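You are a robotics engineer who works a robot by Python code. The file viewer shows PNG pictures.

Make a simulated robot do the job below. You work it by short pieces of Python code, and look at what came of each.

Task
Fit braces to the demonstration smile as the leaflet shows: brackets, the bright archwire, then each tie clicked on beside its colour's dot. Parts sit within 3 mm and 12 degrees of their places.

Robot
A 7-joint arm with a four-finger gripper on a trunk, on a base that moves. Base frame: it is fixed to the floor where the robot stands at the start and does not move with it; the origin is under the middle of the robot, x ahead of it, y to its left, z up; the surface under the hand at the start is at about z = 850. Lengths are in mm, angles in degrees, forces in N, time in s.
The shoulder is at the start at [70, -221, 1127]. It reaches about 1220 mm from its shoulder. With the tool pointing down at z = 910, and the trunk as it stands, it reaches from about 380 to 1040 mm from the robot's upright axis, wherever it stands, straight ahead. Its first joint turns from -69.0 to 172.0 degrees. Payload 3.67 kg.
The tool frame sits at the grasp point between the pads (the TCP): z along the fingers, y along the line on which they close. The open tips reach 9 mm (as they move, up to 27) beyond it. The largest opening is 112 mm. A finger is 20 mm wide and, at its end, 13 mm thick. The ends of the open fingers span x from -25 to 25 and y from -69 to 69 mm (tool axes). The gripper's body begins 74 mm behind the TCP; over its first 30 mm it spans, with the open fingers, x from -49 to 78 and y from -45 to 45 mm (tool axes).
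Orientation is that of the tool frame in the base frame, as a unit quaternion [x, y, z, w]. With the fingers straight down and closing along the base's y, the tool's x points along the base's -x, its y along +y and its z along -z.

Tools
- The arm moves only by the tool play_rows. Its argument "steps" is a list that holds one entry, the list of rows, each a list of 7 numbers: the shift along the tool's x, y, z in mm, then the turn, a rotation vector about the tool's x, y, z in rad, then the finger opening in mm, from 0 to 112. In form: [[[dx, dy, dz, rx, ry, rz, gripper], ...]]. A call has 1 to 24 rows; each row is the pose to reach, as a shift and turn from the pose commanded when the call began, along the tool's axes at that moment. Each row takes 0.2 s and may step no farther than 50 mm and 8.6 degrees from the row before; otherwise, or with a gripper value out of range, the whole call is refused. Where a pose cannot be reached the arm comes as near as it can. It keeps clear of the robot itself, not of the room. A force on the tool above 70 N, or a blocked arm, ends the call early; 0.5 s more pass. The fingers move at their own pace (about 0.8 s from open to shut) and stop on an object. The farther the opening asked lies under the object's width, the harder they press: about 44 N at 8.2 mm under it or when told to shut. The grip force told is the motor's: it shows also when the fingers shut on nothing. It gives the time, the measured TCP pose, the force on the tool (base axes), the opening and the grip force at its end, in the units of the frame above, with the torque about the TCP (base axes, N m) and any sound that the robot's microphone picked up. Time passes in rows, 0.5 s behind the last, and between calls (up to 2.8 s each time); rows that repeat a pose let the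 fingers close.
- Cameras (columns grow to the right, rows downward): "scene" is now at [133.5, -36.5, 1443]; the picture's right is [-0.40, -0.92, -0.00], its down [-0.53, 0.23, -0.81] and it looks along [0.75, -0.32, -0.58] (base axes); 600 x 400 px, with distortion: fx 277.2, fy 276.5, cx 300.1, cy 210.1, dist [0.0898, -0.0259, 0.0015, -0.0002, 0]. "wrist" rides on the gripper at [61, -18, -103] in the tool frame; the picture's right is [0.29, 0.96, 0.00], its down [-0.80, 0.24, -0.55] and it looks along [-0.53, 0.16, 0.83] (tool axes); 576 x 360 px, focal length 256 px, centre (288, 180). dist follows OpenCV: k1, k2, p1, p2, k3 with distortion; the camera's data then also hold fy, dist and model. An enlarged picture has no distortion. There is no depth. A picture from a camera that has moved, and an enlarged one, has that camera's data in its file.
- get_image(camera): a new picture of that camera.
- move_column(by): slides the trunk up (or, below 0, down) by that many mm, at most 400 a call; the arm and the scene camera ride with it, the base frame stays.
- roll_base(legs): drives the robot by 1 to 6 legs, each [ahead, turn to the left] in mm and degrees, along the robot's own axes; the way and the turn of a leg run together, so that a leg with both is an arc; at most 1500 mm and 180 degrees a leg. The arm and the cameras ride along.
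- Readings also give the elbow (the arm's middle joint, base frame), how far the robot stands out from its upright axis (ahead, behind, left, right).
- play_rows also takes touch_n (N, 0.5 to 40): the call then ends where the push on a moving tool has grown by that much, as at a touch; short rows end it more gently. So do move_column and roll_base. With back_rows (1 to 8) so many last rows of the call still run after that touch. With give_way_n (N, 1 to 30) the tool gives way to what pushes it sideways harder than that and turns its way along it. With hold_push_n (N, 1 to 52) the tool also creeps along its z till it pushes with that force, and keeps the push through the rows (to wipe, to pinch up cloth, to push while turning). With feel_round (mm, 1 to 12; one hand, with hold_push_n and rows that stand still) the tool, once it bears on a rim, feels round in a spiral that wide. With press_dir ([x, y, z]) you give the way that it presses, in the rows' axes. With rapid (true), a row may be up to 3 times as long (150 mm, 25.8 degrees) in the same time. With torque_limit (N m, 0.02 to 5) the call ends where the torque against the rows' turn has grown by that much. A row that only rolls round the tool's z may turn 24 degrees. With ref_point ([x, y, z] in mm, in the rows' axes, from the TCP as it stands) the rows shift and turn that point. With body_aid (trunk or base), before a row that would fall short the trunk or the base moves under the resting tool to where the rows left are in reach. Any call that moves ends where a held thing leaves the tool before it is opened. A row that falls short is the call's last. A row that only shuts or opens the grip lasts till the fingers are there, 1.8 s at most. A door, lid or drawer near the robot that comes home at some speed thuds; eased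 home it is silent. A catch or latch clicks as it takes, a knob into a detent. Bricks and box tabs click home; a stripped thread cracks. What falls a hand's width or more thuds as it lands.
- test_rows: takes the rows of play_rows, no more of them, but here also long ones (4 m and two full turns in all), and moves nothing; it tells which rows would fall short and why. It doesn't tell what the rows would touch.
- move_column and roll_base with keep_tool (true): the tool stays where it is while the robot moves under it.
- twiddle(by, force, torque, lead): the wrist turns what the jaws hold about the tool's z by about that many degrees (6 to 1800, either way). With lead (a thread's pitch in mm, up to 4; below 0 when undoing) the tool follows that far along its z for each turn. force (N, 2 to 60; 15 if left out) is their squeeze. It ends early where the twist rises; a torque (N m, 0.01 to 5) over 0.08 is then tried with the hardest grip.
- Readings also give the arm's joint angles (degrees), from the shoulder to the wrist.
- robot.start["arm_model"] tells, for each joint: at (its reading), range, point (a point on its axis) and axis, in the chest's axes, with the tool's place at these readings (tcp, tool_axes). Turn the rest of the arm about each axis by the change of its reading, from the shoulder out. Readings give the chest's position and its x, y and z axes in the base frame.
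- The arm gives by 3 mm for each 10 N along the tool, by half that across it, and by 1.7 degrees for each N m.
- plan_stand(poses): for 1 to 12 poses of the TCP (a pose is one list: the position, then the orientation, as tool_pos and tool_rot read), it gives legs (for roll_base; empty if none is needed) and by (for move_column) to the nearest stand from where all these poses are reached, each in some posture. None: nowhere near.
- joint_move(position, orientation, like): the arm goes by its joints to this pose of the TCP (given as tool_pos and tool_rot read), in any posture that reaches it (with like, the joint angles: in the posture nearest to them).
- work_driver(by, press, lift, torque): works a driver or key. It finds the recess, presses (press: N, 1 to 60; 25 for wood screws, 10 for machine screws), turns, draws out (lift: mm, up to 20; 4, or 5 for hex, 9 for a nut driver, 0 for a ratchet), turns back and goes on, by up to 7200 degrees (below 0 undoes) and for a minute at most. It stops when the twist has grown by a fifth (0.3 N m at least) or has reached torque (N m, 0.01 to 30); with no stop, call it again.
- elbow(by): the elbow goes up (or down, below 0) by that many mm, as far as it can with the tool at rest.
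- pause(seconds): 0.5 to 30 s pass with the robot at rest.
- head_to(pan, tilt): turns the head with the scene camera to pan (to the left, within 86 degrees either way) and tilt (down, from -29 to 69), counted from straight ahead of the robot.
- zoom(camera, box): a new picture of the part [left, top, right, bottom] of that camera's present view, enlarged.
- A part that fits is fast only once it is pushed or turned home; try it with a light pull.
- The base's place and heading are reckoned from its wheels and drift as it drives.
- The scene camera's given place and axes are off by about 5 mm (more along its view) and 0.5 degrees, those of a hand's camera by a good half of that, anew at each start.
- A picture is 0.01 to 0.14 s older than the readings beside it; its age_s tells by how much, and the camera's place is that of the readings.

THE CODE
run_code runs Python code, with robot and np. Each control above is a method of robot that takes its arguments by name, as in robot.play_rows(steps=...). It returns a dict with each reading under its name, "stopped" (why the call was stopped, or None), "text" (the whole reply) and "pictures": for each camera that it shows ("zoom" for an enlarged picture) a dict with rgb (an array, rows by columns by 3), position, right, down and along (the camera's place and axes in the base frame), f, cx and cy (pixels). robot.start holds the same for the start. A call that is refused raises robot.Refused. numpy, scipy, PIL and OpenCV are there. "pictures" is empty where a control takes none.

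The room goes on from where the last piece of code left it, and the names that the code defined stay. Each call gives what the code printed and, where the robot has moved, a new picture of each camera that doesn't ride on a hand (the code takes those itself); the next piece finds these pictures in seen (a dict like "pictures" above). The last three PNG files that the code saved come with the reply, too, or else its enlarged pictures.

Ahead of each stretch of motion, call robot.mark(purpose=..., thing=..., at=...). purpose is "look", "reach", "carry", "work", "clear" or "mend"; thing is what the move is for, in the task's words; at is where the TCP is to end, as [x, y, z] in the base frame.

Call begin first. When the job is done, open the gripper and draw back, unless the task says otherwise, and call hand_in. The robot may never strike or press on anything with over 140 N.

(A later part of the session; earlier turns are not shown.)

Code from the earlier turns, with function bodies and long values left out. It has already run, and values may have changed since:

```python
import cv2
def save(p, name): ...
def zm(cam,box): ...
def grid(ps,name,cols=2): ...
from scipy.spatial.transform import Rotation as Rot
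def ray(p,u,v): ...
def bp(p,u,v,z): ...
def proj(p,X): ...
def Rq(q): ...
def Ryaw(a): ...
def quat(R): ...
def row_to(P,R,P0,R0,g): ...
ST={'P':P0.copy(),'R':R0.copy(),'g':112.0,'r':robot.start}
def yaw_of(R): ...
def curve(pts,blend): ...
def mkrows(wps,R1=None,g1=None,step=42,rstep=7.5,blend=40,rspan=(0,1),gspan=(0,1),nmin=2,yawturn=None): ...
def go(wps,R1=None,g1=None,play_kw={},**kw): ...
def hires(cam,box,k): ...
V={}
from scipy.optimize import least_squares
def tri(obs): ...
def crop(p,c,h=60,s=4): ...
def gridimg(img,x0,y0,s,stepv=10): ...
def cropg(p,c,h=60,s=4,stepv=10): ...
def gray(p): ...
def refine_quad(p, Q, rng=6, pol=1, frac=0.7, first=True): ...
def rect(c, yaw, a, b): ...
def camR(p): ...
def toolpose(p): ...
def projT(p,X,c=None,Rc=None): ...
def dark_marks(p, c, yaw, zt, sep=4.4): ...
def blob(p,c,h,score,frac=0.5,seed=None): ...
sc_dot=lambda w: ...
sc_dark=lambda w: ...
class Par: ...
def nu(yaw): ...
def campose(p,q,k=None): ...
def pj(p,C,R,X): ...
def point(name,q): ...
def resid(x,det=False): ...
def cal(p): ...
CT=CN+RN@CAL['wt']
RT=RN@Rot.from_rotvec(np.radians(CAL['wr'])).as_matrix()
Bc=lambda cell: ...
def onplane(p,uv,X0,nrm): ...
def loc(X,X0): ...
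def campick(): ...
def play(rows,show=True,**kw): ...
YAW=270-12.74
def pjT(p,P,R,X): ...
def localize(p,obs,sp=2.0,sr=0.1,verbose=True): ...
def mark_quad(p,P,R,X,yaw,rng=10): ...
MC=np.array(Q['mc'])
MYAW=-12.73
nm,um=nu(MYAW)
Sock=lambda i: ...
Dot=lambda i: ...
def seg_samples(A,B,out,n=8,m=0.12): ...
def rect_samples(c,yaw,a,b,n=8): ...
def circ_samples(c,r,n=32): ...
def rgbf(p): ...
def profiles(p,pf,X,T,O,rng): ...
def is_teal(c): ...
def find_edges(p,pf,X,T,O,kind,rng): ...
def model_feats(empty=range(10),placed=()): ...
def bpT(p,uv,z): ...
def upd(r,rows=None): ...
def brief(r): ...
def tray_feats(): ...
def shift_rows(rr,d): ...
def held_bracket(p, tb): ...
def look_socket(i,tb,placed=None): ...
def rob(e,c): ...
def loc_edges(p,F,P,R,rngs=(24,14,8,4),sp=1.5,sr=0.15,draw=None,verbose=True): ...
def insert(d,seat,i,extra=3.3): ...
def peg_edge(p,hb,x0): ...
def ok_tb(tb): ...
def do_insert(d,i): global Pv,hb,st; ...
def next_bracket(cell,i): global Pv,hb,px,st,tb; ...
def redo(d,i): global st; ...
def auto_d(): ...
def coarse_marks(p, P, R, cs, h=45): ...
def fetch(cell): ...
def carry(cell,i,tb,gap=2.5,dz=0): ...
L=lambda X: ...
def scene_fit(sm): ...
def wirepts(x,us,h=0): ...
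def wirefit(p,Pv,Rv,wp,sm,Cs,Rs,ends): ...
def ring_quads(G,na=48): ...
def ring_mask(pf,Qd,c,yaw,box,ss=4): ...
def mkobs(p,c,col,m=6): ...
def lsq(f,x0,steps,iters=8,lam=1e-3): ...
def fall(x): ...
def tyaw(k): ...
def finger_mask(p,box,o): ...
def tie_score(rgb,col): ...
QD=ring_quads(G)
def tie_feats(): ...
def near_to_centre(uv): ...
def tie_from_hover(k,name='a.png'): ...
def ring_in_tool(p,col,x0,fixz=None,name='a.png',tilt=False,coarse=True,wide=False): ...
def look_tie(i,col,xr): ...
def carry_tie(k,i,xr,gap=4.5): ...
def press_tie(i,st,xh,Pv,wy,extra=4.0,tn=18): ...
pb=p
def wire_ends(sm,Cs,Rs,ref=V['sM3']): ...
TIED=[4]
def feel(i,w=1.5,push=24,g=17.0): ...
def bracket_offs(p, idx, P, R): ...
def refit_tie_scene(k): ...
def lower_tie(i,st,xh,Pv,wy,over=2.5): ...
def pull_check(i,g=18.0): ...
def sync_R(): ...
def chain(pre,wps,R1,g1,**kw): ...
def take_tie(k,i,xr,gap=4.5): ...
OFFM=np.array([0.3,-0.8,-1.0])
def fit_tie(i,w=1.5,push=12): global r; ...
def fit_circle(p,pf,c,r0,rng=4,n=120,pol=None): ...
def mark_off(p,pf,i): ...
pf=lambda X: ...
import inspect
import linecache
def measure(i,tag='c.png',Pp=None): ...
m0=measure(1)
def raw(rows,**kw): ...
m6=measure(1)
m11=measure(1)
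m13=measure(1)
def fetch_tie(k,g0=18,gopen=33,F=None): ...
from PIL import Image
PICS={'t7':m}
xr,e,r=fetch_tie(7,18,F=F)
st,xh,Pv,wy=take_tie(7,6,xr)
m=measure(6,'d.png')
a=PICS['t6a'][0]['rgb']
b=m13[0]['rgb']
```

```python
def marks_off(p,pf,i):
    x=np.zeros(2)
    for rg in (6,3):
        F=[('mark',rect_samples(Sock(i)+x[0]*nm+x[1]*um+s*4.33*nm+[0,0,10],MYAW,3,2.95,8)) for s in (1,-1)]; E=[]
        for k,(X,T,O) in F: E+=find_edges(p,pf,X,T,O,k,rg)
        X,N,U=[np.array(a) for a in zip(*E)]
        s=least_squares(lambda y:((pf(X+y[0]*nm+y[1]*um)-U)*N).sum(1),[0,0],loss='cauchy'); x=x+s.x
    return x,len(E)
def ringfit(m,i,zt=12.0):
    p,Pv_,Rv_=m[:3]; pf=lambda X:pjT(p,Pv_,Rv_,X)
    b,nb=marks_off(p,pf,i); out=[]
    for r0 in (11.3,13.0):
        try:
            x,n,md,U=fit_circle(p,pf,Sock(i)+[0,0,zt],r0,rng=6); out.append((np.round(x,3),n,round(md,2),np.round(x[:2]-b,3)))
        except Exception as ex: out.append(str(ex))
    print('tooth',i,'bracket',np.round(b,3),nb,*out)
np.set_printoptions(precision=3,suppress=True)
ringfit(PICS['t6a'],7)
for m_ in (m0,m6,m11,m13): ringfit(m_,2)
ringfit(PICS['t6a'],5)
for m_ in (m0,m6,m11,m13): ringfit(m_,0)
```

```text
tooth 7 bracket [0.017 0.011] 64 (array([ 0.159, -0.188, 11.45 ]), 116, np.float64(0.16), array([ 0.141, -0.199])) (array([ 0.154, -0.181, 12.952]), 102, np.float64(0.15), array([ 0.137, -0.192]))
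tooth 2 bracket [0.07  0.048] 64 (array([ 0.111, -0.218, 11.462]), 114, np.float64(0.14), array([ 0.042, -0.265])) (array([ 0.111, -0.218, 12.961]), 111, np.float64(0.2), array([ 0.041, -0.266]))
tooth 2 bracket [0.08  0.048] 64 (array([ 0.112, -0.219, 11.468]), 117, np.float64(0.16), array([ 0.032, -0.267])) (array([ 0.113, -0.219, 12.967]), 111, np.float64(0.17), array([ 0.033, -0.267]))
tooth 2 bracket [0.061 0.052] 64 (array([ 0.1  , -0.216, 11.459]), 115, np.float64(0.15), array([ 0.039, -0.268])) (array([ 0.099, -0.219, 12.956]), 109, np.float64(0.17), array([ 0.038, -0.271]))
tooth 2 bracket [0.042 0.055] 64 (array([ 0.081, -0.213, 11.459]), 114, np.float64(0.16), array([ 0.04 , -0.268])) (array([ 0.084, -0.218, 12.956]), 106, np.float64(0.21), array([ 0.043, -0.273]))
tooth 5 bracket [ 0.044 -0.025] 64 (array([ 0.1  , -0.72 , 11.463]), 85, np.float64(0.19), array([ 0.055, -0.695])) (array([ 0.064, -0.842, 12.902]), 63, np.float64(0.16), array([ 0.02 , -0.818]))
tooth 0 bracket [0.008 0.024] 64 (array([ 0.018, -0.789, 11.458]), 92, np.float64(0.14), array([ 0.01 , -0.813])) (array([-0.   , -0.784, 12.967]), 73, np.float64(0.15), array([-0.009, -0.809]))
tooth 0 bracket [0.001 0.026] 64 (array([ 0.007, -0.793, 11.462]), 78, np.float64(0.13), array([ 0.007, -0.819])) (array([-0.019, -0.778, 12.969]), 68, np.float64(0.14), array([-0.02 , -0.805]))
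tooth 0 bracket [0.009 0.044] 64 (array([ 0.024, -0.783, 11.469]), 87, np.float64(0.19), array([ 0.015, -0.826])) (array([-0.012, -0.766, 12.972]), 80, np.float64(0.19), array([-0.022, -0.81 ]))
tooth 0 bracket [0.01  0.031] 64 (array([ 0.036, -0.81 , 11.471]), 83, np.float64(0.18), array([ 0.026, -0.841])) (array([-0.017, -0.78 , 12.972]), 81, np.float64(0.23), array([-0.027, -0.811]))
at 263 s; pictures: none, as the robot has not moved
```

```python
def ispic(v): return isinstance(v,dict) and 'rgb' in v
for k,v in list(globals().items()):
    if k.startswith('_'): continue
    if ispic(v): print(k,v['rgb'].shape,v.get('cam'),np.round(v.get('P',[0]),1),v.get('open'))
    elif isinstance(v,dict):
        for kk,vv in v.items():
            if ispic(vv): print(k,kk,vv['rgb'].shape,vv.get('cam'),np.round(vv.get('P',[0]),1),vv.get('open'))
    elif isinstance(v,(list,tuple)) and len(v)<60:
        for kk,vv in enumerate(v):
            if ispic(vv): print(k,kk,vv['rgb'].shape,vv.get('cam'),np.round(vv.get('P',[0]),1),vv.get('open'))
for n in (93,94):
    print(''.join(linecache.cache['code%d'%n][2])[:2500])
```

```text
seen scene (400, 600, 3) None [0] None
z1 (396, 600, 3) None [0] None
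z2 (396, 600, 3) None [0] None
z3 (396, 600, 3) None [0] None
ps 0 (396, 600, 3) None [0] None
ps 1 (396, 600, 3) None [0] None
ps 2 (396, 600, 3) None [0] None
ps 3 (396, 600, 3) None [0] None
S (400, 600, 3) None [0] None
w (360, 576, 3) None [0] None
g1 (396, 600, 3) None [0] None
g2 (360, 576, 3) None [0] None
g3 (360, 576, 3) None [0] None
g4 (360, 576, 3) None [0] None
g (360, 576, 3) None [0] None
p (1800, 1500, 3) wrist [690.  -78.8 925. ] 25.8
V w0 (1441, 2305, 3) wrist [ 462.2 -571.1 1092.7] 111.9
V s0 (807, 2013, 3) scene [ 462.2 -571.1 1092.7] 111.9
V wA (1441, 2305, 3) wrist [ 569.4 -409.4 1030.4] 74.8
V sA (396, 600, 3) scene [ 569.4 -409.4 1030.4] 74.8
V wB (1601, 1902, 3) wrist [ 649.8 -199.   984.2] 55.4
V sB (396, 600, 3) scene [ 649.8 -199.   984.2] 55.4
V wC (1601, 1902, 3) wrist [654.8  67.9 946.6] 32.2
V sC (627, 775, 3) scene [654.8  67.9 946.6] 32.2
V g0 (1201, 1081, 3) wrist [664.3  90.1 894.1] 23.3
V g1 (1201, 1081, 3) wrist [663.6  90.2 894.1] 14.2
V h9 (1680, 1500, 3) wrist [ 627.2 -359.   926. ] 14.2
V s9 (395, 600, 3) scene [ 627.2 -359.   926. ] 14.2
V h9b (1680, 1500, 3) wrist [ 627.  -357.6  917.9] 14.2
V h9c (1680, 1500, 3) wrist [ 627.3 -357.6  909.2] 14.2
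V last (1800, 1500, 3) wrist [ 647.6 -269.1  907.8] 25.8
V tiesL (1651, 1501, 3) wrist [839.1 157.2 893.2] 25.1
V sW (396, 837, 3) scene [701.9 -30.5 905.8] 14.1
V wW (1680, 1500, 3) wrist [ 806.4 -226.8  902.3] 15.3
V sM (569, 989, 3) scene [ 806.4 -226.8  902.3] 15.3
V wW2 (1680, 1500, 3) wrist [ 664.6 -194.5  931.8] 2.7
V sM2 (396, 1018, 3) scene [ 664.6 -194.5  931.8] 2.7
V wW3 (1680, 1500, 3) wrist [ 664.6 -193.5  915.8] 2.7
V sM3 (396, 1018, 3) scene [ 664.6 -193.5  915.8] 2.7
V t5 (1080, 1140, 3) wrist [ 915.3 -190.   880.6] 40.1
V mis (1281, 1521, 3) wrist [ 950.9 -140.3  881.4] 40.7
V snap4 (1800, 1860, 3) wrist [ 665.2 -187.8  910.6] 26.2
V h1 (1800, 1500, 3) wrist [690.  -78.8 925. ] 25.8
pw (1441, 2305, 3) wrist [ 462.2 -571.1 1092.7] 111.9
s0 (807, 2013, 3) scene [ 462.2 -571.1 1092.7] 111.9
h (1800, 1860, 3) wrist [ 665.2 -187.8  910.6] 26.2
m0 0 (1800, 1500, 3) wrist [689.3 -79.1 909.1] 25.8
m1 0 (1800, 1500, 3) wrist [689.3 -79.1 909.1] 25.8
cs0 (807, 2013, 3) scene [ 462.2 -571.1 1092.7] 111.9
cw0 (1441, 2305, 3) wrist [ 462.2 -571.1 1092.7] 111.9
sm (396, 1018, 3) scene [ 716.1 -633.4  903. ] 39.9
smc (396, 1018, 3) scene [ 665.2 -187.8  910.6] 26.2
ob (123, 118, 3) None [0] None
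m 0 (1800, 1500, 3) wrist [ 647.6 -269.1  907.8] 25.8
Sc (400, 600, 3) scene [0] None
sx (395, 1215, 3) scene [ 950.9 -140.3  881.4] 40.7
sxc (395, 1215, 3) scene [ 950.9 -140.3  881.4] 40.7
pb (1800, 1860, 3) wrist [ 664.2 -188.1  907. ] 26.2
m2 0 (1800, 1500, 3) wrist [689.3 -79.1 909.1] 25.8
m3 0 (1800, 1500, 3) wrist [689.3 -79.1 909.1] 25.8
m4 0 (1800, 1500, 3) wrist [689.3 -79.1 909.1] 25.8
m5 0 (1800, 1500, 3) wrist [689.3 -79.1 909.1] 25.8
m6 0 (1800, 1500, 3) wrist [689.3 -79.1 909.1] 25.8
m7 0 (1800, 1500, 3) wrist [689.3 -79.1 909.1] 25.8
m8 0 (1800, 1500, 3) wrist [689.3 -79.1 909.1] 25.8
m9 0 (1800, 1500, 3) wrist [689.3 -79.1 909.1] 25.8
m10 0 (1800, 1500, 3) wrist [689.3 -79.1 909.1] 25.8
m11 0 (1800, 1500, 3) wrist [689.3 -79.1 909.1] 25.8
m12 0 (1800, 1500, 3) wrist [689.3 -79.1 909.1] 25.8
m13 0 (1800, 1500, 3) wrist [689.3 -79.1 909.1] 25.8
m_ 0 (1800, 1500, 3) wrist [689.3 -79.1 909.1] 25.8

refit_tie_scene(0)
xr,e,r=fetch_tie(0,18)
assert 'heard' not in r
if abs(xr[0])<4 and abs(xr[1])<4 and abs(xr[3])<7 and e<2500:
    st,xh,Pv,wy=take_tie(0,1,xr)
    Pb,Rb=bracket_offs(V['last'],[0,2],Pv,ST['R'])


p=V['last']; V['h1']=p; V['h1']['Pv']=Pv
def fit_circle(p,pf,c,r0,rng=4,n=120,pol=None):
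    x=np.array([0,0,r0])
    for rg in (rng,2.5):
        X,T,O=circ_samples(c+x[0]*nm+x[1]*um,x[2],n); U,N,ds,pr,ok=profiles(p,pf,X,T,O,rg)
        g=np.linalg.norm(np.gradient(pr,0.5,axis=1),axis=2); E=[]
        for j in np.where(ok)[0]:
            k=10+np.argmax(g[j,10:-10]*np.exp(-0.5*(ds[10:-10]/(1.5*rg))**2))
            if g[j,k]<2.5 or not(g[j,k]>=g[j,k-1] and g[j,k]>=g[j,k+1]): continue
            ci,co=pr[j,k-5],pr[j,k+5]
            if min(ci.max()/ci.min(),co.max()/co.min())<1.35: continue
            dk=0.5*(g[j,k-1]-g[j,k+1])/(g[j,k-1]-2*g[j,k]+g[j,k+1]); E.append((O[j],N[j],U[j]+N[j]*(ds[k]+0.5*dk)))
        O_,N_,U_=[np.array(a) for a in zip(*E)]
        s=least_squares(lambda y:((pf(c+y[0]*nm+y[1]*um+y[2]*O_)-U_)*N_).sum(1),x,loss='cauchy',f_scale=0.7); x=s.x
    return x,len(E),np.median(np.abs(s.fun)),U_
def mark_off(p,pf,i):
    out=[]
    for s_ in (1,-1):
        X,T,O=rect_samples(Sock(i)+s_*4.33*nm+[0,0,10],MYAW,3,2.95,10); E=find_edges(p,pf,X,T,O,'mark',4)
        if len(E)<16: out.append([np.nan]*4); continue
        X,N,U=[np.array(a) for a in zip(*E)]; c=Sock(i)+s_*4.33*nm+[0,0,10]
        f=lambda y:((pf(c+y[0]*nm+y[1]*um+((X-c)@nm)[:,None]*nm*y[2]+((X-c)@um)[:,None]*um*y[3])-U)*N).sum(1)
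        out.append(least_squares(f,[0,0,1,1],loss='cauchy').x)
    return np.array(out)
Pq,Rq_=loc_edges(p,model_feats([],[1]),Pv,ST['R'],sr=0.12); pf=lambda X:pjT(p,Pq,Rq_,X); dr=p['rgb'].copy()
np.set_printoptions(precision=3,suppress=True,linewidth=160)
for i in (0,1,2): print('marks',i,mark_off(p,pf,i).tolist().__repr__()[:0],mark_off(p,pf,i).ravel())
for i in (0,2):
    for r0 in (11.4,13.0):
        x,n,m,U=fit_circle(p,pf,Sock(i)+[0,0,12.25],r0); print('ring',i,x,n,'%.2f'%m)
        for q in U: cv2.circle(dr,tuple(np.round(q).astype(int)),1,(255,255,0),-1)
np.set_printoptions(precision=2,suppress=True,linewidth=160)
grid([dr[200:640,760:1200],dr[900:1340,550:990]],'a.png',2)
at 263 s; pictures: none, as the robot has not moved
```

```python
def alloffs(p,P0,R0,use,name=''):
    Pv_,Rv_=loc_edges(p,model_feats([],use),P0,R0,sr=0.25,verbose=False); pf=lambda X:pjT(p,Pv_,Rv_,X); o=[]
    for i in range(10):
        U=pf(np.array([Sock(i)+[0,0,10]]))[0]
        if not(20<U[0]<p['rgb'].shape[1]-20 and 20<U[1]<p['rgb'].shape[0]-20): continue
        try:
            b,nb=marks_off(p,pf,i)
            if nb>=40: o.append('%d:(%.2f,%.2f|%d)'%(i,b[0],b[1],nb))
        except Exception as ex: pass
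    print(name,np.round(Pv_,1),' '.join(o))
    return Pv_,Rv_
R0=Ryaw(YAW)
for nme,pp in (('pb',pb),('snap4',V['snap4'])):
    alloffs(pp,np.array([*Sock(4)[:2],909.8]),R0,list(range(10)),nme)
for nme in ('wW2','wW3'):
    try: alloffs(V[nme],V[nme]['P']+[0,0,0],V[nme]['R'],list(range(10)),nme)
    except Exception as ex: print(nme,ex)
alloffs(V['h1'],V['h1']['Pv'],R0,list(range(10)),'h1')
alloffs(m6[0],m6[1],m6[2],list(range(10)),'m6')
alloffs(m13[0],m13[1],m13[2],list(range(10)),'m13')
alloffs(PICS['t7'][0],PICS['t7'][1],PICS['t7'][2],list(range(10)),'t7')
alloffs(PICS['h6'][0],PICS['h6'][1],R0,list(range(10)),'h6')
_=alloffs(PICS['t6a'][0],PICS['t6a'][1],PICS['t6a'][2],list(range(10)),'t6a')
```

```text
Traceback (most recent call last):
  File "code126", line 14, in <module>
    alloffs(pp,np.array([*Sock(4)[:2],909.8]),R0,list(range(10)),nme)
    ~~~~~~~^^^^^^^^^^^^^^^^^^^^^^^^^^^^^^^^^^^^^^^^^^^^^^^^^^^^^^^^^^
  File "code126", line 2, in alloffs
    Pv_,Rv_=loc_edges(p,model_feats([],use),P0,R0,sr=0.25,verbose=False); pf=lambda X:pjT(p,Pv_,Rv_,X); o=[]
            ~~~~~~~~~^^^^^^^^^^^^^^^^^^^^^^^^^^^^^^^^^^^^^^^^^^^^^^^^^^^
  File "code35", line 13, in loc_edges
    X,N,U=[np.array(a) for a in zip(*E)]
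    ^^^^^
ValueError: not enough values to unpack (expected 3, got 0)
at 263 s; pictures: none, as the robot has not moved
```

```python
L=[('snap4',V['snap4'],np.array([*Sock(4)[:2],909.8]),R0),('pb',pb,np.array([*Sock(4)[:2],909.8]),R0),('wW2',V['wW2'],V['wW2']['P'],V['wW2']['R']),('wW3',V['wW3'],V['wW3']['P'],V['wW3']['R']),
   ('h1',V['h1'],V['h1']['Pv'],R0),('m6',*m6[:3]),('m13',*m13[:3]),('t7',*PICS['t7'][:3]),('h6',PICS['h6'][0],PICS['h6'][1],R0),('t6a',*PICS['t6a'][:3])]
for nme,pp,P_,R_ in L:
    try: alloffs(pp,np.array(P_,float),R_,list(range(10)),nme)
    except Exception as ex: print(nme,'fail',ex, yaw_of(pp['R']), pp['cx'],pp['cy'],pp['f'])
Image.fromarray(np.hstack([cv2.resize(x['rgb'][:1680],(500,560),interpolation=cv2.INTER_AREA) for x in (V['snap4'],pb,V['wW3'])])).save('d.png')
```

```text
snap4 fail not enough values to unpack (expected 3, got 0) 274.24 828.3000000000001 1079.975611024441 1536.8
pb fail not enough values to unpack (expected 3, got 0) 274.2026569088023 828.3000000000001 1079.975611024441 1536.8
wW2 [ 664.1 -195.5  931.6] 5:(-0.01,0.02|56)
wW3 [ 664.8 -194.4  918.8] 5:(0.02,0.00|64)
h1 [691.1 -79.1 922.9] 0:(-0.00,0.04|64) 1:(-0.10,-0.05|64) 2:(0.06,0.05|64)
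m6 [689.4 -79.1 909.7] 0:(0.01,0.03|64) 1:(-0.09,-0.05|63) 2:(0.05,0.04|64)
m13 [690.2 -79.7 909.9] 0:(0.02,0.04|64) 1:(-0.11,-0.07|63) 2:(0.04,0.05|63)
t7 [ 639.5 -304.6  909.7] 5:(0.03,-0.01|64) 6:(-0.03,0.02|64) 7:(-0.01,-0.02|64) 8:(0.02,0.01|64)
h6 [ 646.9 -268.6  923.7] 4:(-0.04,-0.01|49) 5:(0.06,-0.03|64) 6:(-0.01,0.01|61) 7:(0.01,0.02|60)
t6a [ 647.4 -269.3  909.3] 4:(-0.06,0.03|45) 5:(0.05,-0.03|64) 6:(-0.02,0.00|63) 7:(0.02,0.01|64)
at 263 s; pictures: d.png
```

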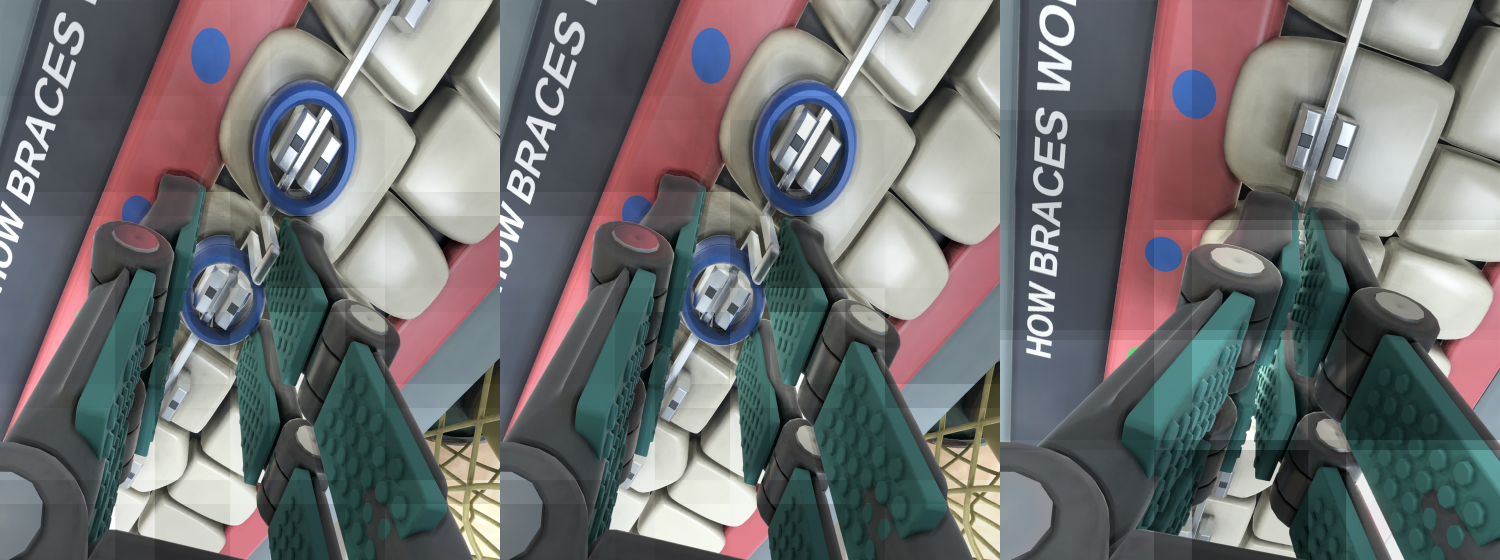

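```python
for nme,pp in (('pb',pb),('snap4',V['snap4'])):
    try: alloffs(pp,np.array([*Sock(4)[:2],909.8]),Ryaw(274.2),list(range(10)),nme)
    except Exception as ex: print(nme,'fail',ex)
import os
fs=sorted(os.listdir('.')); print(os.getcwd(),len(fs),fs[:8],fs[-12:])
```

```text
pb [ 665.7 -188.5  909.8] 4:(-0.02,-0.03|64) 5:(0.02,0.03|56)
snap4 [ 665.8 -188.6  909.8] 4:(-0.02,-0.03|64) 5:(0.02,0.04|56)
/workdir/runs/start0 11 ['.link', '.mark', '.new', '.shown', 'a.png', 'b.png', 'c.png', 'd.png'] ['.link', '.mark', '.new', '.shown', 'a.png', 'b.png', 'c.png', 'd.png', 'now.json', 'pics', 'printed.txt']
at 263 s; pictures: none, as the robot has not moved
```

```python
fs=sorted(os.listdir('pics'),key=lambda s:(len(s.split('_')[0]),s)); print(len(fs),fs[:3],fs[-3:])
im=Image.open('pics/'+[f for f in fs if 'zoom' in f][-1]); print(im.size,im.info)
```

```text
4106 ['000_scene.json', '000_scene.png', '000_wrist.json'] ['2192_zoom.png', '2193_scene.json', '2193_scene.png']
(576, 360) {}
at 263 s; pictures: none, as the robot has not moved
```

```python
import json
js=[f for f in fs if f.endswith('zoom.json')]
print(open('pics/'+js[-1]).read())
G=[]
for f in js:
    d=json.load(open('pics/'+f)); pos=np.array(d['position'])
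    if pos[2]>1300: continue
    if G and np.allclose(G[-1][0],pos,atol=1e-6): G[-1][1].append((f,d))
    else: G.append((pos,[(f,d)]))
for j,(pos,L_) in enumerate(G):
    d=L_[0][1]; Rc=np.array([d['right'],d['down'],d['along']]).T; Rt=Rc@RT.T; Pt=pos-Rt@CT
    if j>28: print(j,L_[0][0][:4],len(L_),np.round(Pt,1),'yaw %.1f'%yaw_of(Rt),'u %.0f'%((Pt-MC)@um))
```

```text
{"position": [651.2, -331.1, 1013.8], "right": [-0.9976, -0.0687, 0.0041], "down": [-0.0549, 0.8304, 0.5543], "along": [-0.0415, 0.5528, -0.8323], "f": 1538.4, "cx": -96.7, "cy": -360.9, "age_s": 0.051}
29 608_ 8 [776.4 117.5 898.5] yaw 257.2 u 345
30 618_ 15 [ 669.2 -173.8  921. ] yaw 257.1 u 37
31 636_ 15 [ 669.5 -174.4  912.7] yaw 257.1 u 36
32 653_ 8 [687.1 189.1 896.8] yaw 257.2 u 395
33 663_ 15 [ 676.9 -137.   920.1] yaw 257.2 u 74
34 681_ 15 [ 677.3 -136.1  910.5] yaw 257.4 u 75
35 698_ 8 [737.2 180.2 895.7] yaw 257.2 u 397
36 708_ 15 [685.8 -98.3 922.1] yaw 257.2 u 114
37 726_ 15 [ 685.6 -101.   919.1] yaw 257.2 u 112
38 744_ 15 [ 684.8 -101.3  911.1] yaw 257.3 u 111
39 761_ 8 [785.7 168.1 895.8] yaw 257.3 u 396
40 771_ 15 [692.7 -66.2 920.1] yaw 257.3 u 147
41 789_ 15 [692.4 -66.3 910.4] yaw 257.3 u 147
42 806_ 23 [840.8 156.3 895.1] yaw 257.3 u 397
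43 832_ 15 [700.4 -33.2 919.8] yaw 257.3 u 181
44 850_ 15 [700.2 -31.9 910.4] yaw 257.2 u 182
45 870_ 15 [ 803.4 -227.5  903.1] yaw 257.3 u 14
46 892_ 15 [ 663.2 -196.3  934.5] yaw 257.4 u 14
47 914_ 15 [ 664.9 -194.5  922.7] yaw 257.2 u 16
48 948_ 12 [ 917.2 -189.7  881.2] yaw 323.0 u 76
49 967_ 18 [ 654.3 -232.9  922.2] yaw 257.5 u -24
50 988_ 36 [ 654.2 -232.6  911.2] yaw 257.5 u -24
51 1030 18 [ 654.9 -232.8  910.4] yaw 257.3 u -24
52 1053 18 [ 654.8 -231.2  911. ] yaw 257.3 u -22
53 1082 18 [ 655.1 -230.9  913.5] yaw 257.5 u -22
54 1105 18 [ 656.7 -232.1  912.3] yaw 257.3 u -23
55 1126 24 [ 951.1 -141.1  890.3] yaw 248.6 u 131
56 1163 12 [ 930.9 -119.5  904.4] yaw 248.5 u 148
57 1178 12 [914.5 -98.3 901.4] yaw 257.1 u 165
58 1194 12 [913.3 -99.6 883.1] yaw 257.2 u 163
59 1209 18 [ 667.2 -186.9  925.9] yaw 274.4 u 24
60 1230 18 [ 665.  -189.8  913.1] yaw 274.1 u 20
61 1251 24 [ 665.3 -189.4  913.4] yaw 274.2 u 21
62 1278 24 [ 665.3 -188.1  913.6] yaw 274.1 u 22
63 1309 18 [ 655.8 -232.   912.6] yaw 257.2 u -23
64 1330 18 [ 655.2 -231.9  912.4] yaw 257.2 u -23
65 1351 18 [ 655.5 -232.1  912.2] yaw 257.2 u -23
66 1372 18 [ 654.5 -232.   912.3] yaw 257.2 u -23
67 1394 12 [945.3 -57.4 904.2] yaw 315.9 u 211
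68 1413 18 [ 681.5 -117.2  924.8] yaw 256.5 u 95
69 1434 18 [ 682.1 -115.5  913.8] yaw 254.6 u 97
70 1454 18 [ 681.  -115.9  913.1] yaw 253.6 u 96
71 1475 18 [ 681.  -115.9  913.1] yaw 253.6 u 96
72 1496 12 [956.6  47.4 904.9] yaw 259.0 u 316
73 1511 18 [697.4 -45.7 926.2] yaw 257.3 u 168
74 1532 18 [698.7 -47.4 911.9] yaw 259.8 u 167
75 1552 18 [698.6 -45.1 912.1] yaw 259.8 u 169
76 1572 18 [698.3 -45.4 912.1] yaw 259.8 u 169
77 1594 12 [970.1 108.9 903.1] yaw 261.7 u 379
78 1608 18 [691.3 -79.5 926.2] yaw 257.0 u 134
79 1633 36 [690.9 -79.8 913.9] yaw 257.2 u 133
80 1673 18 [689.8 -80.2 913.1] yaw 257.1 u 133
81 1693 18 [689.7 -80.2 913.1] yaw 257.1 u 133
82 1713 18 [689.9 -81.5 912.8] yaw 257.1 u 132
83 1733 18 [689.9 -81.4 912.8] yaw 257.1 u 132
84 1753 18 [689.8 -81.3 912.8] yaw 257.1 u 132
85 1773 18 [689.7 -81.2 912.8] yaw 257.1 u 132
86 1793 18 [689.1 -80.4 913.7] yaw 257.1 u 132
87 1813 18 [689.1 -80.4 913.6] yaw 257.1 u 132
88 1833 18 [689.1 -80.5 913.7] yaw 257.1 u 132
89 1853 18 [688.6 -79.8 912.3] yaw 257.1 u 133
90 1873 18 [688.7 -79.9 912.3] yaw 257.1 u 133
91 1893 18 [689.2 -80.1 913.2] yaw 257.1 u 133
92 1915 12 [1013.7   48.5  903.2] yaw 313.4 u 330
93 1934 18 [ 673.5 -152.5  927.3] yaw 257.3 u 59
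94 1955 18 [ 673.1 -150.5  913.3] yaw 254.5 u 61
95 1975 18 [ 673.9 -151.7  913.5] yaw 254.5 u 59
96 1995 36 [ 673.5 -150.1  912.5] yaw 254.7 u 61
97 2035 12 [ 730.3 -505.7  904.3] yaw 248.1 u -273
98 2054 18 [ 639.7 -303.2  927.1] yaw 257.3 u -96
99 2075 18 [ 638.1 -306.   912.5] yaw 257.4 u -99
100 2095 36 [ 637.6 -305.4  913.3] yaw 257.4 u -98
101 2135 12 [ 714.9 -635.9  903.3] yaw 264.9 u -404
102 2154 18 [ 646.8 -269.4  925.9] yaw 257.1 u -61
103 2175 18 [ 646.8 -269.6  913.1] yaw 257.2 u -61
at 263 s; pictures: none, as the robot has not moved
```

```python
def rebuild(j):
    tiles=[dict(d,rgb=np.array(Image.open('pics/'+f.replace('.json','.png')).convert('RGB'))) for f,d in G[j][1]][-18:] if len(G[j][1]) in (18,36) else [dict(d,rgb=np.array(Image.open('pics/'+f.replace('.json','.png')).convert('RGB'))) for f,d in G[j][1]]
    f=np.median([p['f'] for p in tiles])
    ext=np.array([[(0-p['cx'])/p['f'],(0-p['cy'])/p['f'],(p['rgb'].shape[1]-1-p['cx'])/p['f'],(p['rgb'].shape[0]-1-p['cy'])/p['f']] for p in tiles])
    x0,y0,x1,y1=ext[:,0].min(),ext[:,1].min(),ext[:,2].max(),ext[:,3].max()
    Wo,Ho=int((x1-x0)*f)+1,int((y1-y0)*f)+1; cx,cy=-x0*f,-y0*f
    acc=np.zeros((Ho,Wo,3),np.float32); wt=np.zeros((Ho,Wo),np.float32)
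    for p in tiles:
        s=f/p['f']; M=np.array([[s,0,cx-s*p['cx']],[0,s,cy-s*p['cy']]])
        acc+=cv2.warpAffine(p['rgb'].astype(np.float32),M,(Wo,Ho),flags=cv2.INTER_LINEAR); wt+=cv2.warpAffine(np.ones(p['rgb'].shape[:2],np.float32),M,(Wo,Ho),flags=cv2.INTER_LINEAR)
    d=tiles[0]; Rt=np.array([d['right'],d['down'],d['along']]).T@RT.T; Pt=np.array(d['position'])-Rt@CT
    out=dict(d); out.update(rgb=np.clip(acc/np.maximum(wt,1e-3)[...,None],0,255).astype(np.uint8),f=f,cx=cx,cy=cy,open=26,cam='wrist',P=Pt,R=Ryaw(yaw_of(Rt)))
    return out
OLD={}
for i,js_ in ((5,(50,54,63,64,65,66)),(2,(68,69,70,71)),(0,(73,74,75,76)),(3,(93,94,95,96)),(7,(98,99,100))):
    for j in js_:
        pp=rebuild(j); P0=pp['P']+[0.7,1.0,-3.0]
        if P0[2]<915: P0=np.array([*Sock(i)[:2],909.8])
        try:
            Pv_,Rv_=loc_edges(pp,model_feats([],list(range(10))),P0,pp['R'],sr=0.25,verbose=False)
            Pv_,Rv_=alloffs(pp,Pv_,Rv_,[k for k in range(10) if k!=i],'tooth %d pic %d'%(i,j)); OLD[j]=(pp,Pv_,Rv_)
            print('     socket in tool',Rv_.T@(Sock(i)-Pv_),'tilt',np.degrees(Rv_[:2,2]))
        except Exception as ex: print(i,j,'fail',ex)
```

```text
tooth 5 pic 50 [ 655.7 -231.4  907.8] 3:(-0.01,0.01|64) 4:(0.01,-0.00|56) 5:(0.00,-0.04|64) 6:(0.02,0.01|64)
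     socket in tool [-0.141 -0.153 28.528] tilt [0.266 0.104]
tooth 5 pic 54 [ 656.7 -230.8  908.8] 3:(-0.01,0.01|64) 4:(-0.00,0.00|57) 5:(0.01,-0.02|64) 6:(0.02,0.01|64)
     socket in tool [ 0.682  0.849 29.487] tilt [0.557 0.037]
tooth 5 pic 63 [ 655.4 -230.9  910.6] 3:(0.01,0.07|64) 4:(-0.03,-0.07|60) 5:(0.01,0.00|64) 6:(0.02,0.02|64)
     socket in tool [ 0.148 -0.221 31.315] tilt [ 0.792 -0.326]
tooth 5 pic 64 [ 656.2 -231.3  909.6] 3:(-0.00,0.05|64) 4:(-0.03,-0.05|58) 5:(0.01,0.03|64) 6:(0.02,0.03|64)
     socket in tool [-0.128  0.646 30.355] tilt [ 0.772 -0.359]
tooth 5 pic 65 [ 655.9 -231.3  910. ] 3:(-0.00,0.04|64) 4:(-0.03,-0.05|58) 5:(0.09,-0.02|64) 6:(0.03,0.03|64)
     socket in tool [-0.139  0.321 30.719] tilt [ 0.878 -0.34 ]
tooth 5 pic 66 [ 655.7 -231.2  910. ] 3:(0.00,0.04|64) 4:(-0.03,-0.05|58) 5:(0.10,-0.02|64) 6:(0.03,0.03|64)
     socket in tool [-0.127  0.21  30.722] tilt [ 1.004 -0.304]
tooth 2 pic 68 [ 681.5 -116.1  921.6] 0:(-0.00,0.02|64) 1:(-0.01,-0.02|64) 2:(-0.00,-0.03|64) 3:(0.01,0.02|64)
     socket in tool [-0.929 -0.451 42.351] tilt [0.173 0.256]
tooth 2 pic 69 [ 683.  -114.9  909. ] 0:(-0.01,0.01|64) 1:(-0.00,-0.02|64) 2:(0.00,-0.03|64) 3:(0.02,0.01|64)
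     socket in tool [ 0.629  0.65  29.703] tilt [0.132 0.285]
tooth 2 pic 70 [ 682.3 -115.   909. ] 0:(-0.00,0.02|64) 1:(-0.00,-0.02|64) 2:(0.10,0.02|64) 3:(0.02,0.01|64)
     socket in tool [ 0.273  0.147 29.756] tilt [0.415 0.125]
tooth 2 pic 71 [ 682.1 -115.1  909.1] 0:(-0.00,0.02|64) 1:(-0.01,-0.02|64) 2:(0.10,0.02|64) 3:(0.02,0.01|64)
     socket in tool [ 0.074  0.123 29.807] tilt [0.526 0.044]
tooth 0 pic 73 [698.8 -44.6 922.8] 0:(-0.08,0.08|64) 1:(-0.00,-0.00|64)
     socket in tool [ 1.631  0.654 43.559] tilt [0.111 0.246]
tooth 0 pic 74 [698.8 -46.4 910.4] 0:(-0.09,0.06|64) 1:(-0.01,-0.01|64)
     socket in tool [-0.286  0.906 31.112] tilt [-0.157  0.112]
tooth 0 pic 75 [698.4 -45.1 910.1] 0:(0.06,0.08|64) 1:(0.00,0.00|64)
     socket in tool [ 0.783  0.431 30.875] tilt [ 0.139 -0.105]
tooth 0 pic 76 [698.1 -45.4 910.1] 0:(0.07,0.03|64) 1:(0.01,0.00|64)
     socket in tool [ 0.352  0.222 30.809] tilt [ 0.199 -0.301]
tooth 3 pic 93 [ 675.  -151.   924.6] 0:(0.00,0.03|64) 1:(-0.11,-0.06|48) 2:(0.04,0.04|64) 3:(-0.02,0.01|64) 4:(-0.00,-0.00|62)
     socket in tool [-0.654  0.837 45.348] tilt [-0.019 -0.131]
tooth 3 pic 94 [ 674.2 -150.   909.3] 1:(-0.09,-0.05|48) 2:(0.06,0.04|64) 3:(-0.01,0.01|64) 4:(0.00,-0.01|64)
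     socket in tool [ 0.287 -0.175 30.049] tilt [0.044 0.021]
tooth 3 pic 95 [ 674.2 -149.9  909.5] 1:(-0.09,-0.04|48) 2:(0.06,0.04|64) 3:(-0.03,0.03|64) 4:(0.00,-0.01|64)
     socket in tool [ 0.232 -0.167 30.183] tilt [ 0.012 -0.164]
tooth 3 pic 96 [ 674.3 -150.3  909.6] 1:(-0.09,-0.05|48) 2:(0.05,0.04|64) 3:(-0.03,0.03|64) 4:(0.01,-0.01|64)
     socket in tool [ 0.019  0.078 30.341] tilt [0.236 0.045]
tooth 7 pic 98 [ 640.  -302.7  924.1] 4:(-0.07,0.04|47) 5:(0.05,-0.03|64) 6:(-0.02,0.01|64) 7:(-0.02,0.00|57) 8:(0.01,0.02|61)
     socket in tool [ 1.896  0.124 44.79 ] tilt [0.1   0.167]
tooth 7 pic 99 [ 639.5 -304.5  909.6] 5:(0.03,-0.01|64) 6:(-0.04,0.01|64) 7:(-0.01,-0.03|64) 8:(0.02,0.00|64)
     socket in tool [-0.017  0.026 30.362] tilt [0.134 0.266]
tooth 7 pic 100 [ 639.5 -304.6  909.7] 5:(0.03,-0.01|64) 6:(-0.04,0.00|64) 7:(-0.01,-0.04|64) 8:(0.02,0.00|64)
     socket in tool [-0.035 -0.015 30.4  ] tilt [-0.042  0.433]
at 263 s; pictures: none, as the robot has not moved
```

```python
def pull2(i,F=None,pull=2.3):
    F=np.array(ST['r']['contact_force'],float) if F is None else F
    Ft=ST['R'].T@F; d=Ft[:2]/5.0; z=-(F[2]+pull)/2.7
    robot.mark(purpose='work',thing='light pull on the tie',at=[*Sock(i)[:2],910.0])
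    r=play([[d[0]*0.6,d[1]*0.6,z*0.5,0,0,0,18],[d[0],d[1],z*0.85,0,0,0,18],[d[0],d[1],z,0,0,0,18],[d[0],d[1],z,0,0,0,18]])
    m=measure(i,'d.png'); print('mean',r.get('mean force'),'heard',r.get('heard'))
    return r,m
r,m=pull2(6); PICS['t6b']=m
alloffs(m[0],m[1],m[2],[4,5,7],'after pull')
sf=hires('scene',[255,205,330,275],6); Image.fromarray(cv2.resize(sf['rgb'],None,fx=2,fy=2,interpolation=cv2.INTER_CUBIC)).save('b.png')
```

```text
t 263.8 cmd [ 646.849 -269.597  911.798] cam-cmd [ 0.814  1.834 -1.183] read-cmd [-0.249  1.197 -2.398] yaw 257.26/257.20 
   F [0.2, 0.8, -1.6] T [0.06, 0.02, -0.02] open 25.8 gf 34.2 stop None []
vis-prior [ 0.013 -0.042 -0.487  0.085 -0.011 -0.027] feats ['d32', 'm16', 'm16', 'm16', 'm16', 'm16', 'm16', 'm16', 'm8', 'm4'] mad 0.43 inl 0.97
ring in tool [ 0.379  0.025 30.246  0.68 ] cost 2238
socket in tool [ 0.006  0.018 30.042] ring [ 0.379  0.025 30.246  0.68 ] ring-socket [0.373 0.007 0.204] TCP [ 647.462 -269.314  909.313] tilt [0.011 0.085]
mean None heard None
after pull [ 647.4 -269.3  909.3] 4:(-0.06,0.04|45) 5:(0.05,-0.02|64) 6:(-0.02,0.01|61) 7:(0.00,0.01|63)
at 264 s; pictures: scene, d.png, b.png
```

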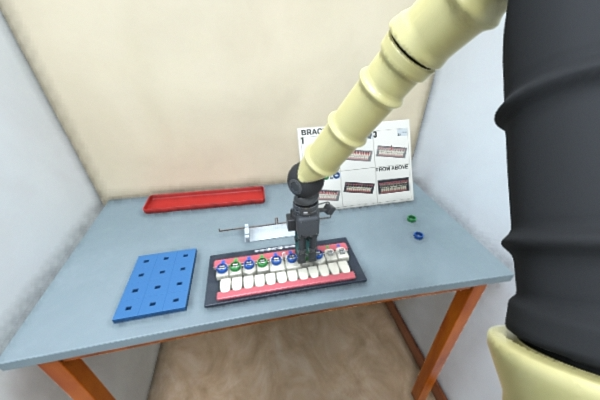

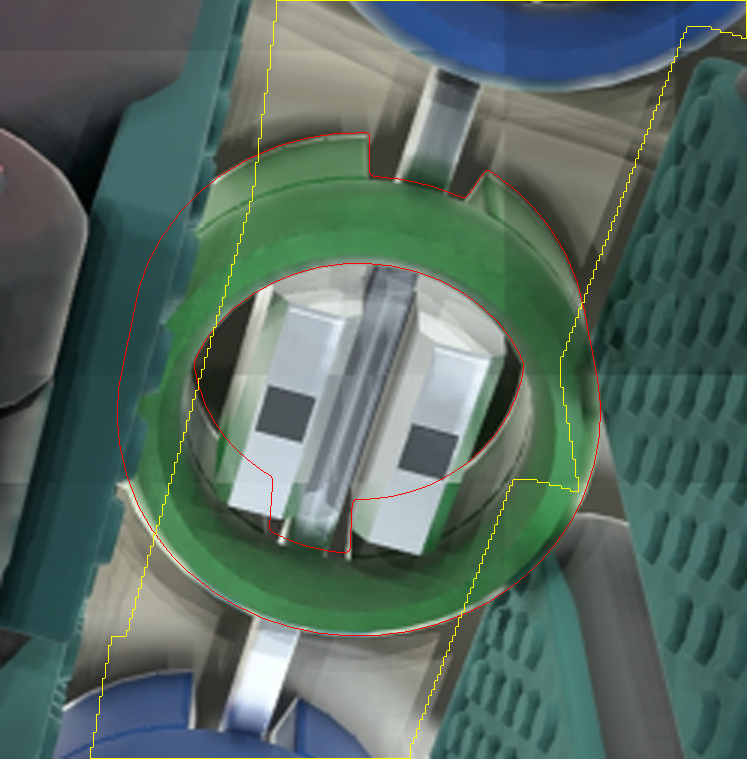

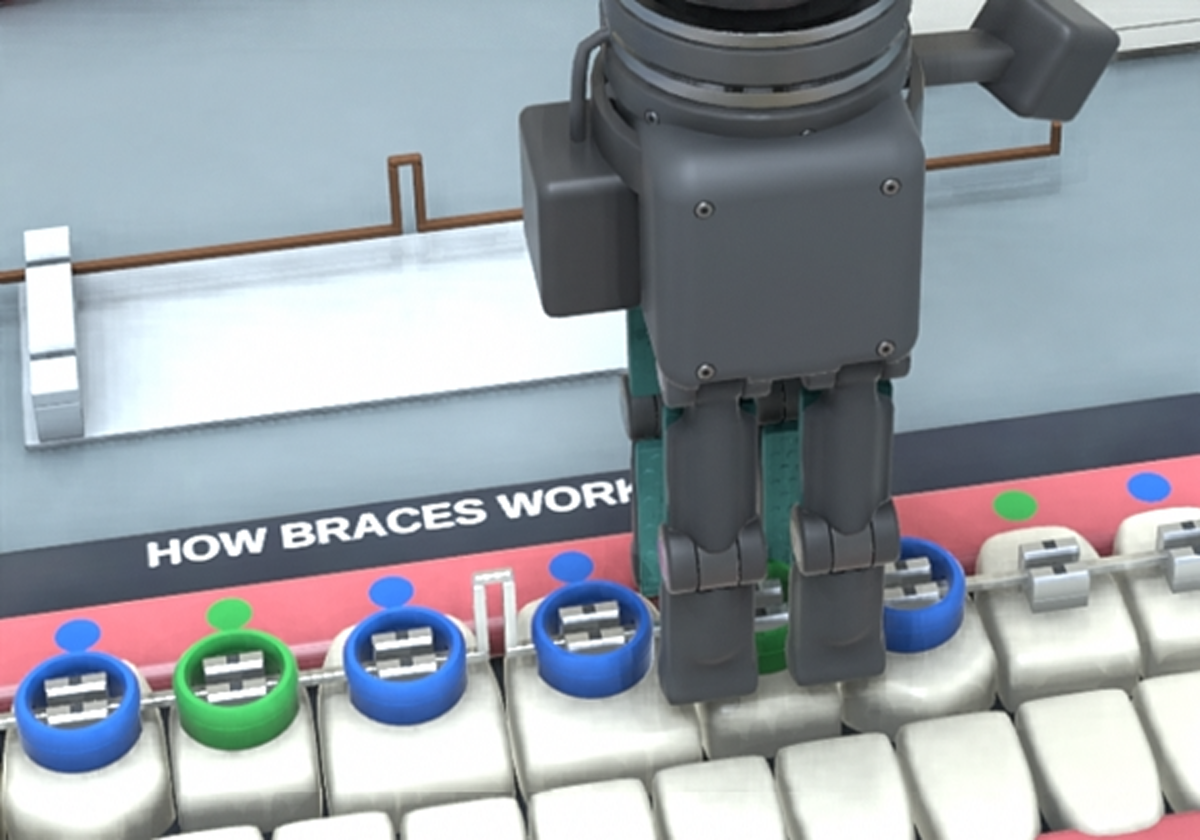

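```python
TIED.append(6)
def poke_pose(i,phi,side=1,g=33,h=0.0,du=1.0):
    # phi>0: the tool's x=-25 edge is lowest; side=+1: the pair at tool +y presses
    R=Ryaw(YAW)@Rot.from_rotvec([0,np.radians(phi),0]).as_matrix()
    c=np.array([-np.sign(phi)*23.0,side*(g/2+5.5),24.4])
    tip=Sock(i)+np.sign(phi)*du*um+[0,0,10+h]
    return tip+[0,0,2.0]-R@c,R
H,RH=poke_pose(5,22,h=6); print(H,RH)
P=ST['P']
pre=[[0,0,0.8,0,0,0,18],[0,0,0.8,0,0,0,33],[0,0,-6,0,0,0,33],[0,0,-16,0,0,0,33]]
rows=chain(pre,[[P[0],P[1],938],H-OFFM+[0,0,7],H-OFFM],RH,33,step=14,blend=[6,5],rspan=(0.1,0.85))
for a in rows: print(np.round(a,2))
print(robot.test_rows(steps=[rows])['text'])
```

```text
[ 675.034 -246.991  928.511] [[-0.204 -0.975 -0.083]
 [-0.904  0.221 -0.365]
 [ 0.375  0.    -0.927]]
[ 0.   0.   0.8  0.   0.   0.  18. ]
[ 0.   0.   0.8  0.   0.   0.  33. ]
[ 0.  0. -6.  0.  0.  0. 33.]
[  0.   0. -16.   0.   0.   0.  33.]
[ -0.    -0.   -19.3   -0.     0.01  -0.    33.  ]
[ -4.03  -3.06 -25.96  -0.     0.1   -0.    33.  ]
[-13.49 -10.26 -25.51  -0.     0.21  -0.    33.  ]
[-22.95 -17.45 -25.02  -0.     0.31  -0.    33.  ]
[-28.98 -22.04 -21.02  -0.     0.38  -0.    33.  ]
[-28.98 -22.04 -17.71  -0.     0.38  -0.    33.  ]
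every row is in reach
at 264 s; pictures: scene
```

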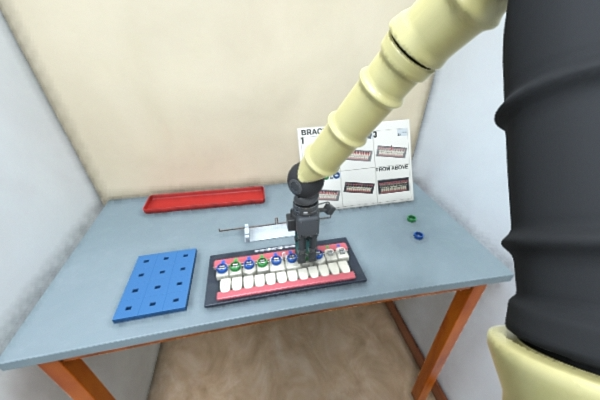

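```python
robot.mark(purpose='mend',thing='bracket on the sixth tooth that popped: press it home with a fingertip',at=(H-[0,0,6]).tolist())
r=play(rows)
p=hires('wrist',[150,0,430,300],6); dr=p['rgb'].copy()
Pv,Rv=loc_edges(p,tie_feats(),ST['P']+OFFM,ST['R'],draw=dr); print(Pv-H, np.degrees(Rot.from_matrix(Rv@RH.T).as_rotvec()))
PICS['k5h']=(p,Pv,Rv)
for q in pj(p,CT,RT,np.array([[x,y,26.4] for x in (-25,-23,-5,5,25) for y in (16.5,22,29.5)])): cv2.circle(dr,tuple(np.round(q).astype(int)),4,(255,255,0),-1)
Image.fromarray(cv2.resize(dr[200:1500,300:1500],None,fx=0.7,fy=0.7,interpolation=cv2.INTER_AREA)).save('a.png')
sf=hires('scene',[255,215,330,280],6); Image.fromarray(cv2.resize(sf['rgb'],None,fx=2,fy=2,interpolation=cv2.INTER_CUBIC)).save('b.png')
```

```text
t 266.5 cmd [ 674.734 -246.191  929.511] cam-cmd [ 1.729  0.956 -0.324] read-cmd [ 1.166  0.391 -1.911] yaw 257.26/257.20 
   F [0.7, 0.2, -0.3] T [-0.02, -0.01, 0.04] open 32.8 gf 0.0 stop None []
vis-prior [ 1.536  1.243  0.09  -0.076 -0.083 -0.089] feats ['d32', 'd32', 'd32', 'd32', 'm16', 'm12', 'm16', 'm6', 'm16', 'm13'] mad 0.49 inl 0.95
[1.536 1.243 0.09 ] [-0.076 -0.083 -0.089]
at 266 s; pictures: scene, a.png, b.png
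```

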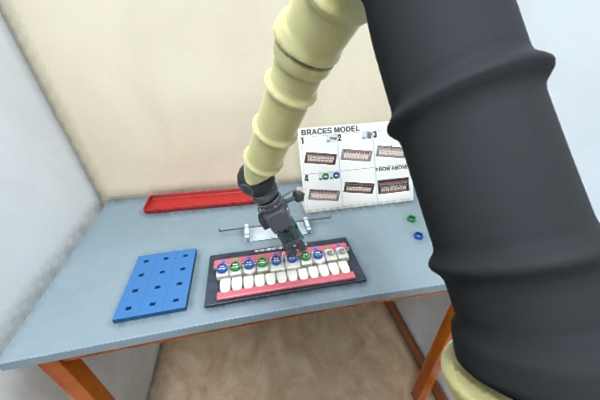

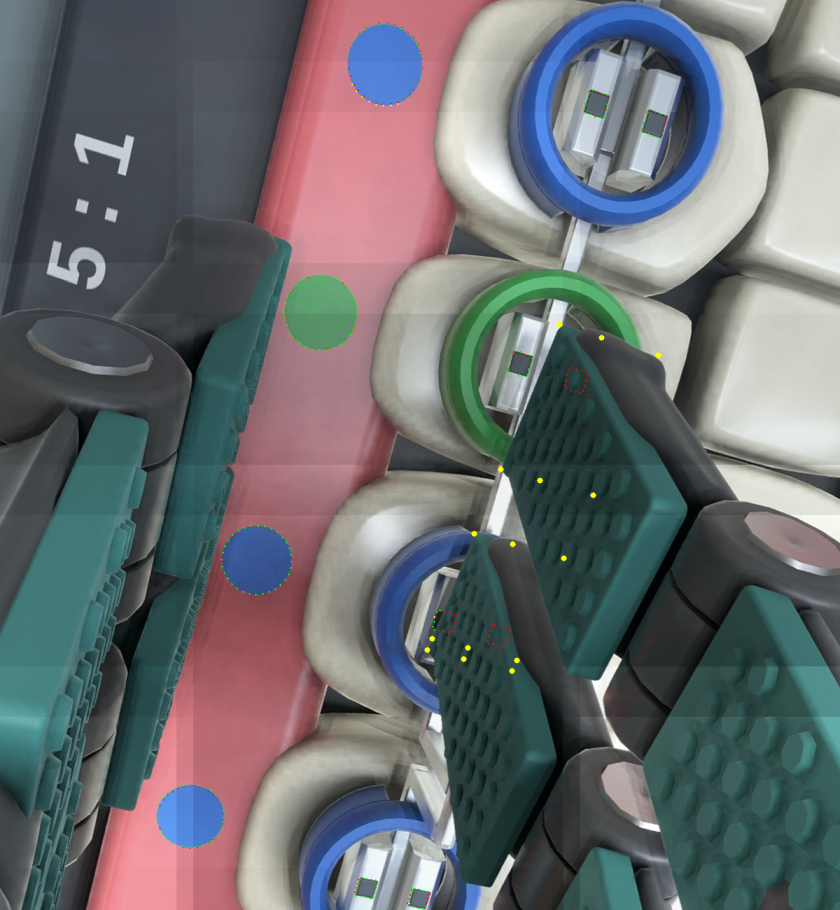

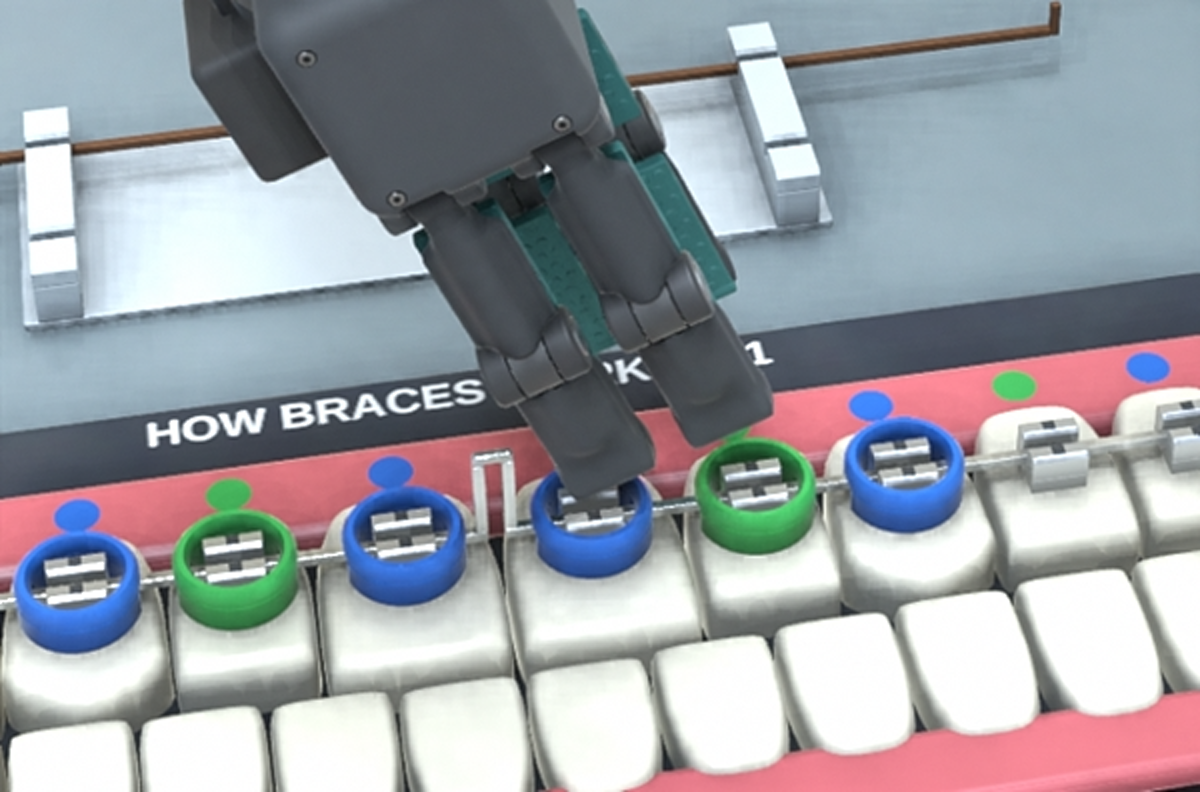

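```python
def vrows(ds,g=33):
    return [[*map(float,ST['R'].T@np.array(d,float)),0,0,0,g] for d in ds]
c=-(Pv-H)*0.8
r=play(vrows([[c[0],c[1],-3],[c[0],c[1],-6],[c[0],c[1],-8.5],[c[0],c[1],-11]]),touch_n=10)
print(r.get('heard'),r['stopped'])
p=hires('wrist',[150,0,430,300],6); dr=p['rgb'].copy()
Pv,Rv=loc_edges(p,tie_feats(),H-[0,0,6],ST['R'],draw=dr); print('from planned touch',Pv-(H-[0,0,6]))
PICS['k5t']=(p,Pv,Rv)
Image.fromarray(dr[800:1500,700:1400]).save('a.png')
sf=hires('scene',[265,235,320,272],6); Image.fromarray(cv2.resize(sf['rgb'],None,fx=1.7,fy=1.7,interpolation=cv2.INTER_CUBIC)).save('b.png')
```

```text
t 267.9 cmd [ 673.505 -247.186  924.475] cam-cmd [ 0.841 -0.409 -0.125] read-cmd [-0.105  0.886 -0.875] yaw 257.26/257.27 
   F [-0.1, -0.6, 2.5] T [0.09, 0.08, 0.01] open 32.8 gf 0.0 stop stopped in row 4: the force on the tool changed by as much as was aske ['heard: snap']
snap stopped in row 4: the force on the tool changed by as much as was asked; the commanded pose now lies on the row's line, as far along as the tool got
vis-prior [-0.312  0.075  2.218 -0.03  -0.06  -0.089] feats ['d32', 'd26', 'd25', 'd32', 'm16', 'm12', 'm16', 'm6', 'm16', 'm14'] mad 0.49 inl 0.94
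from planned touch [-0.312  0.075  2.218]
at 268 s; pictures: scene, a.png, b.png
```

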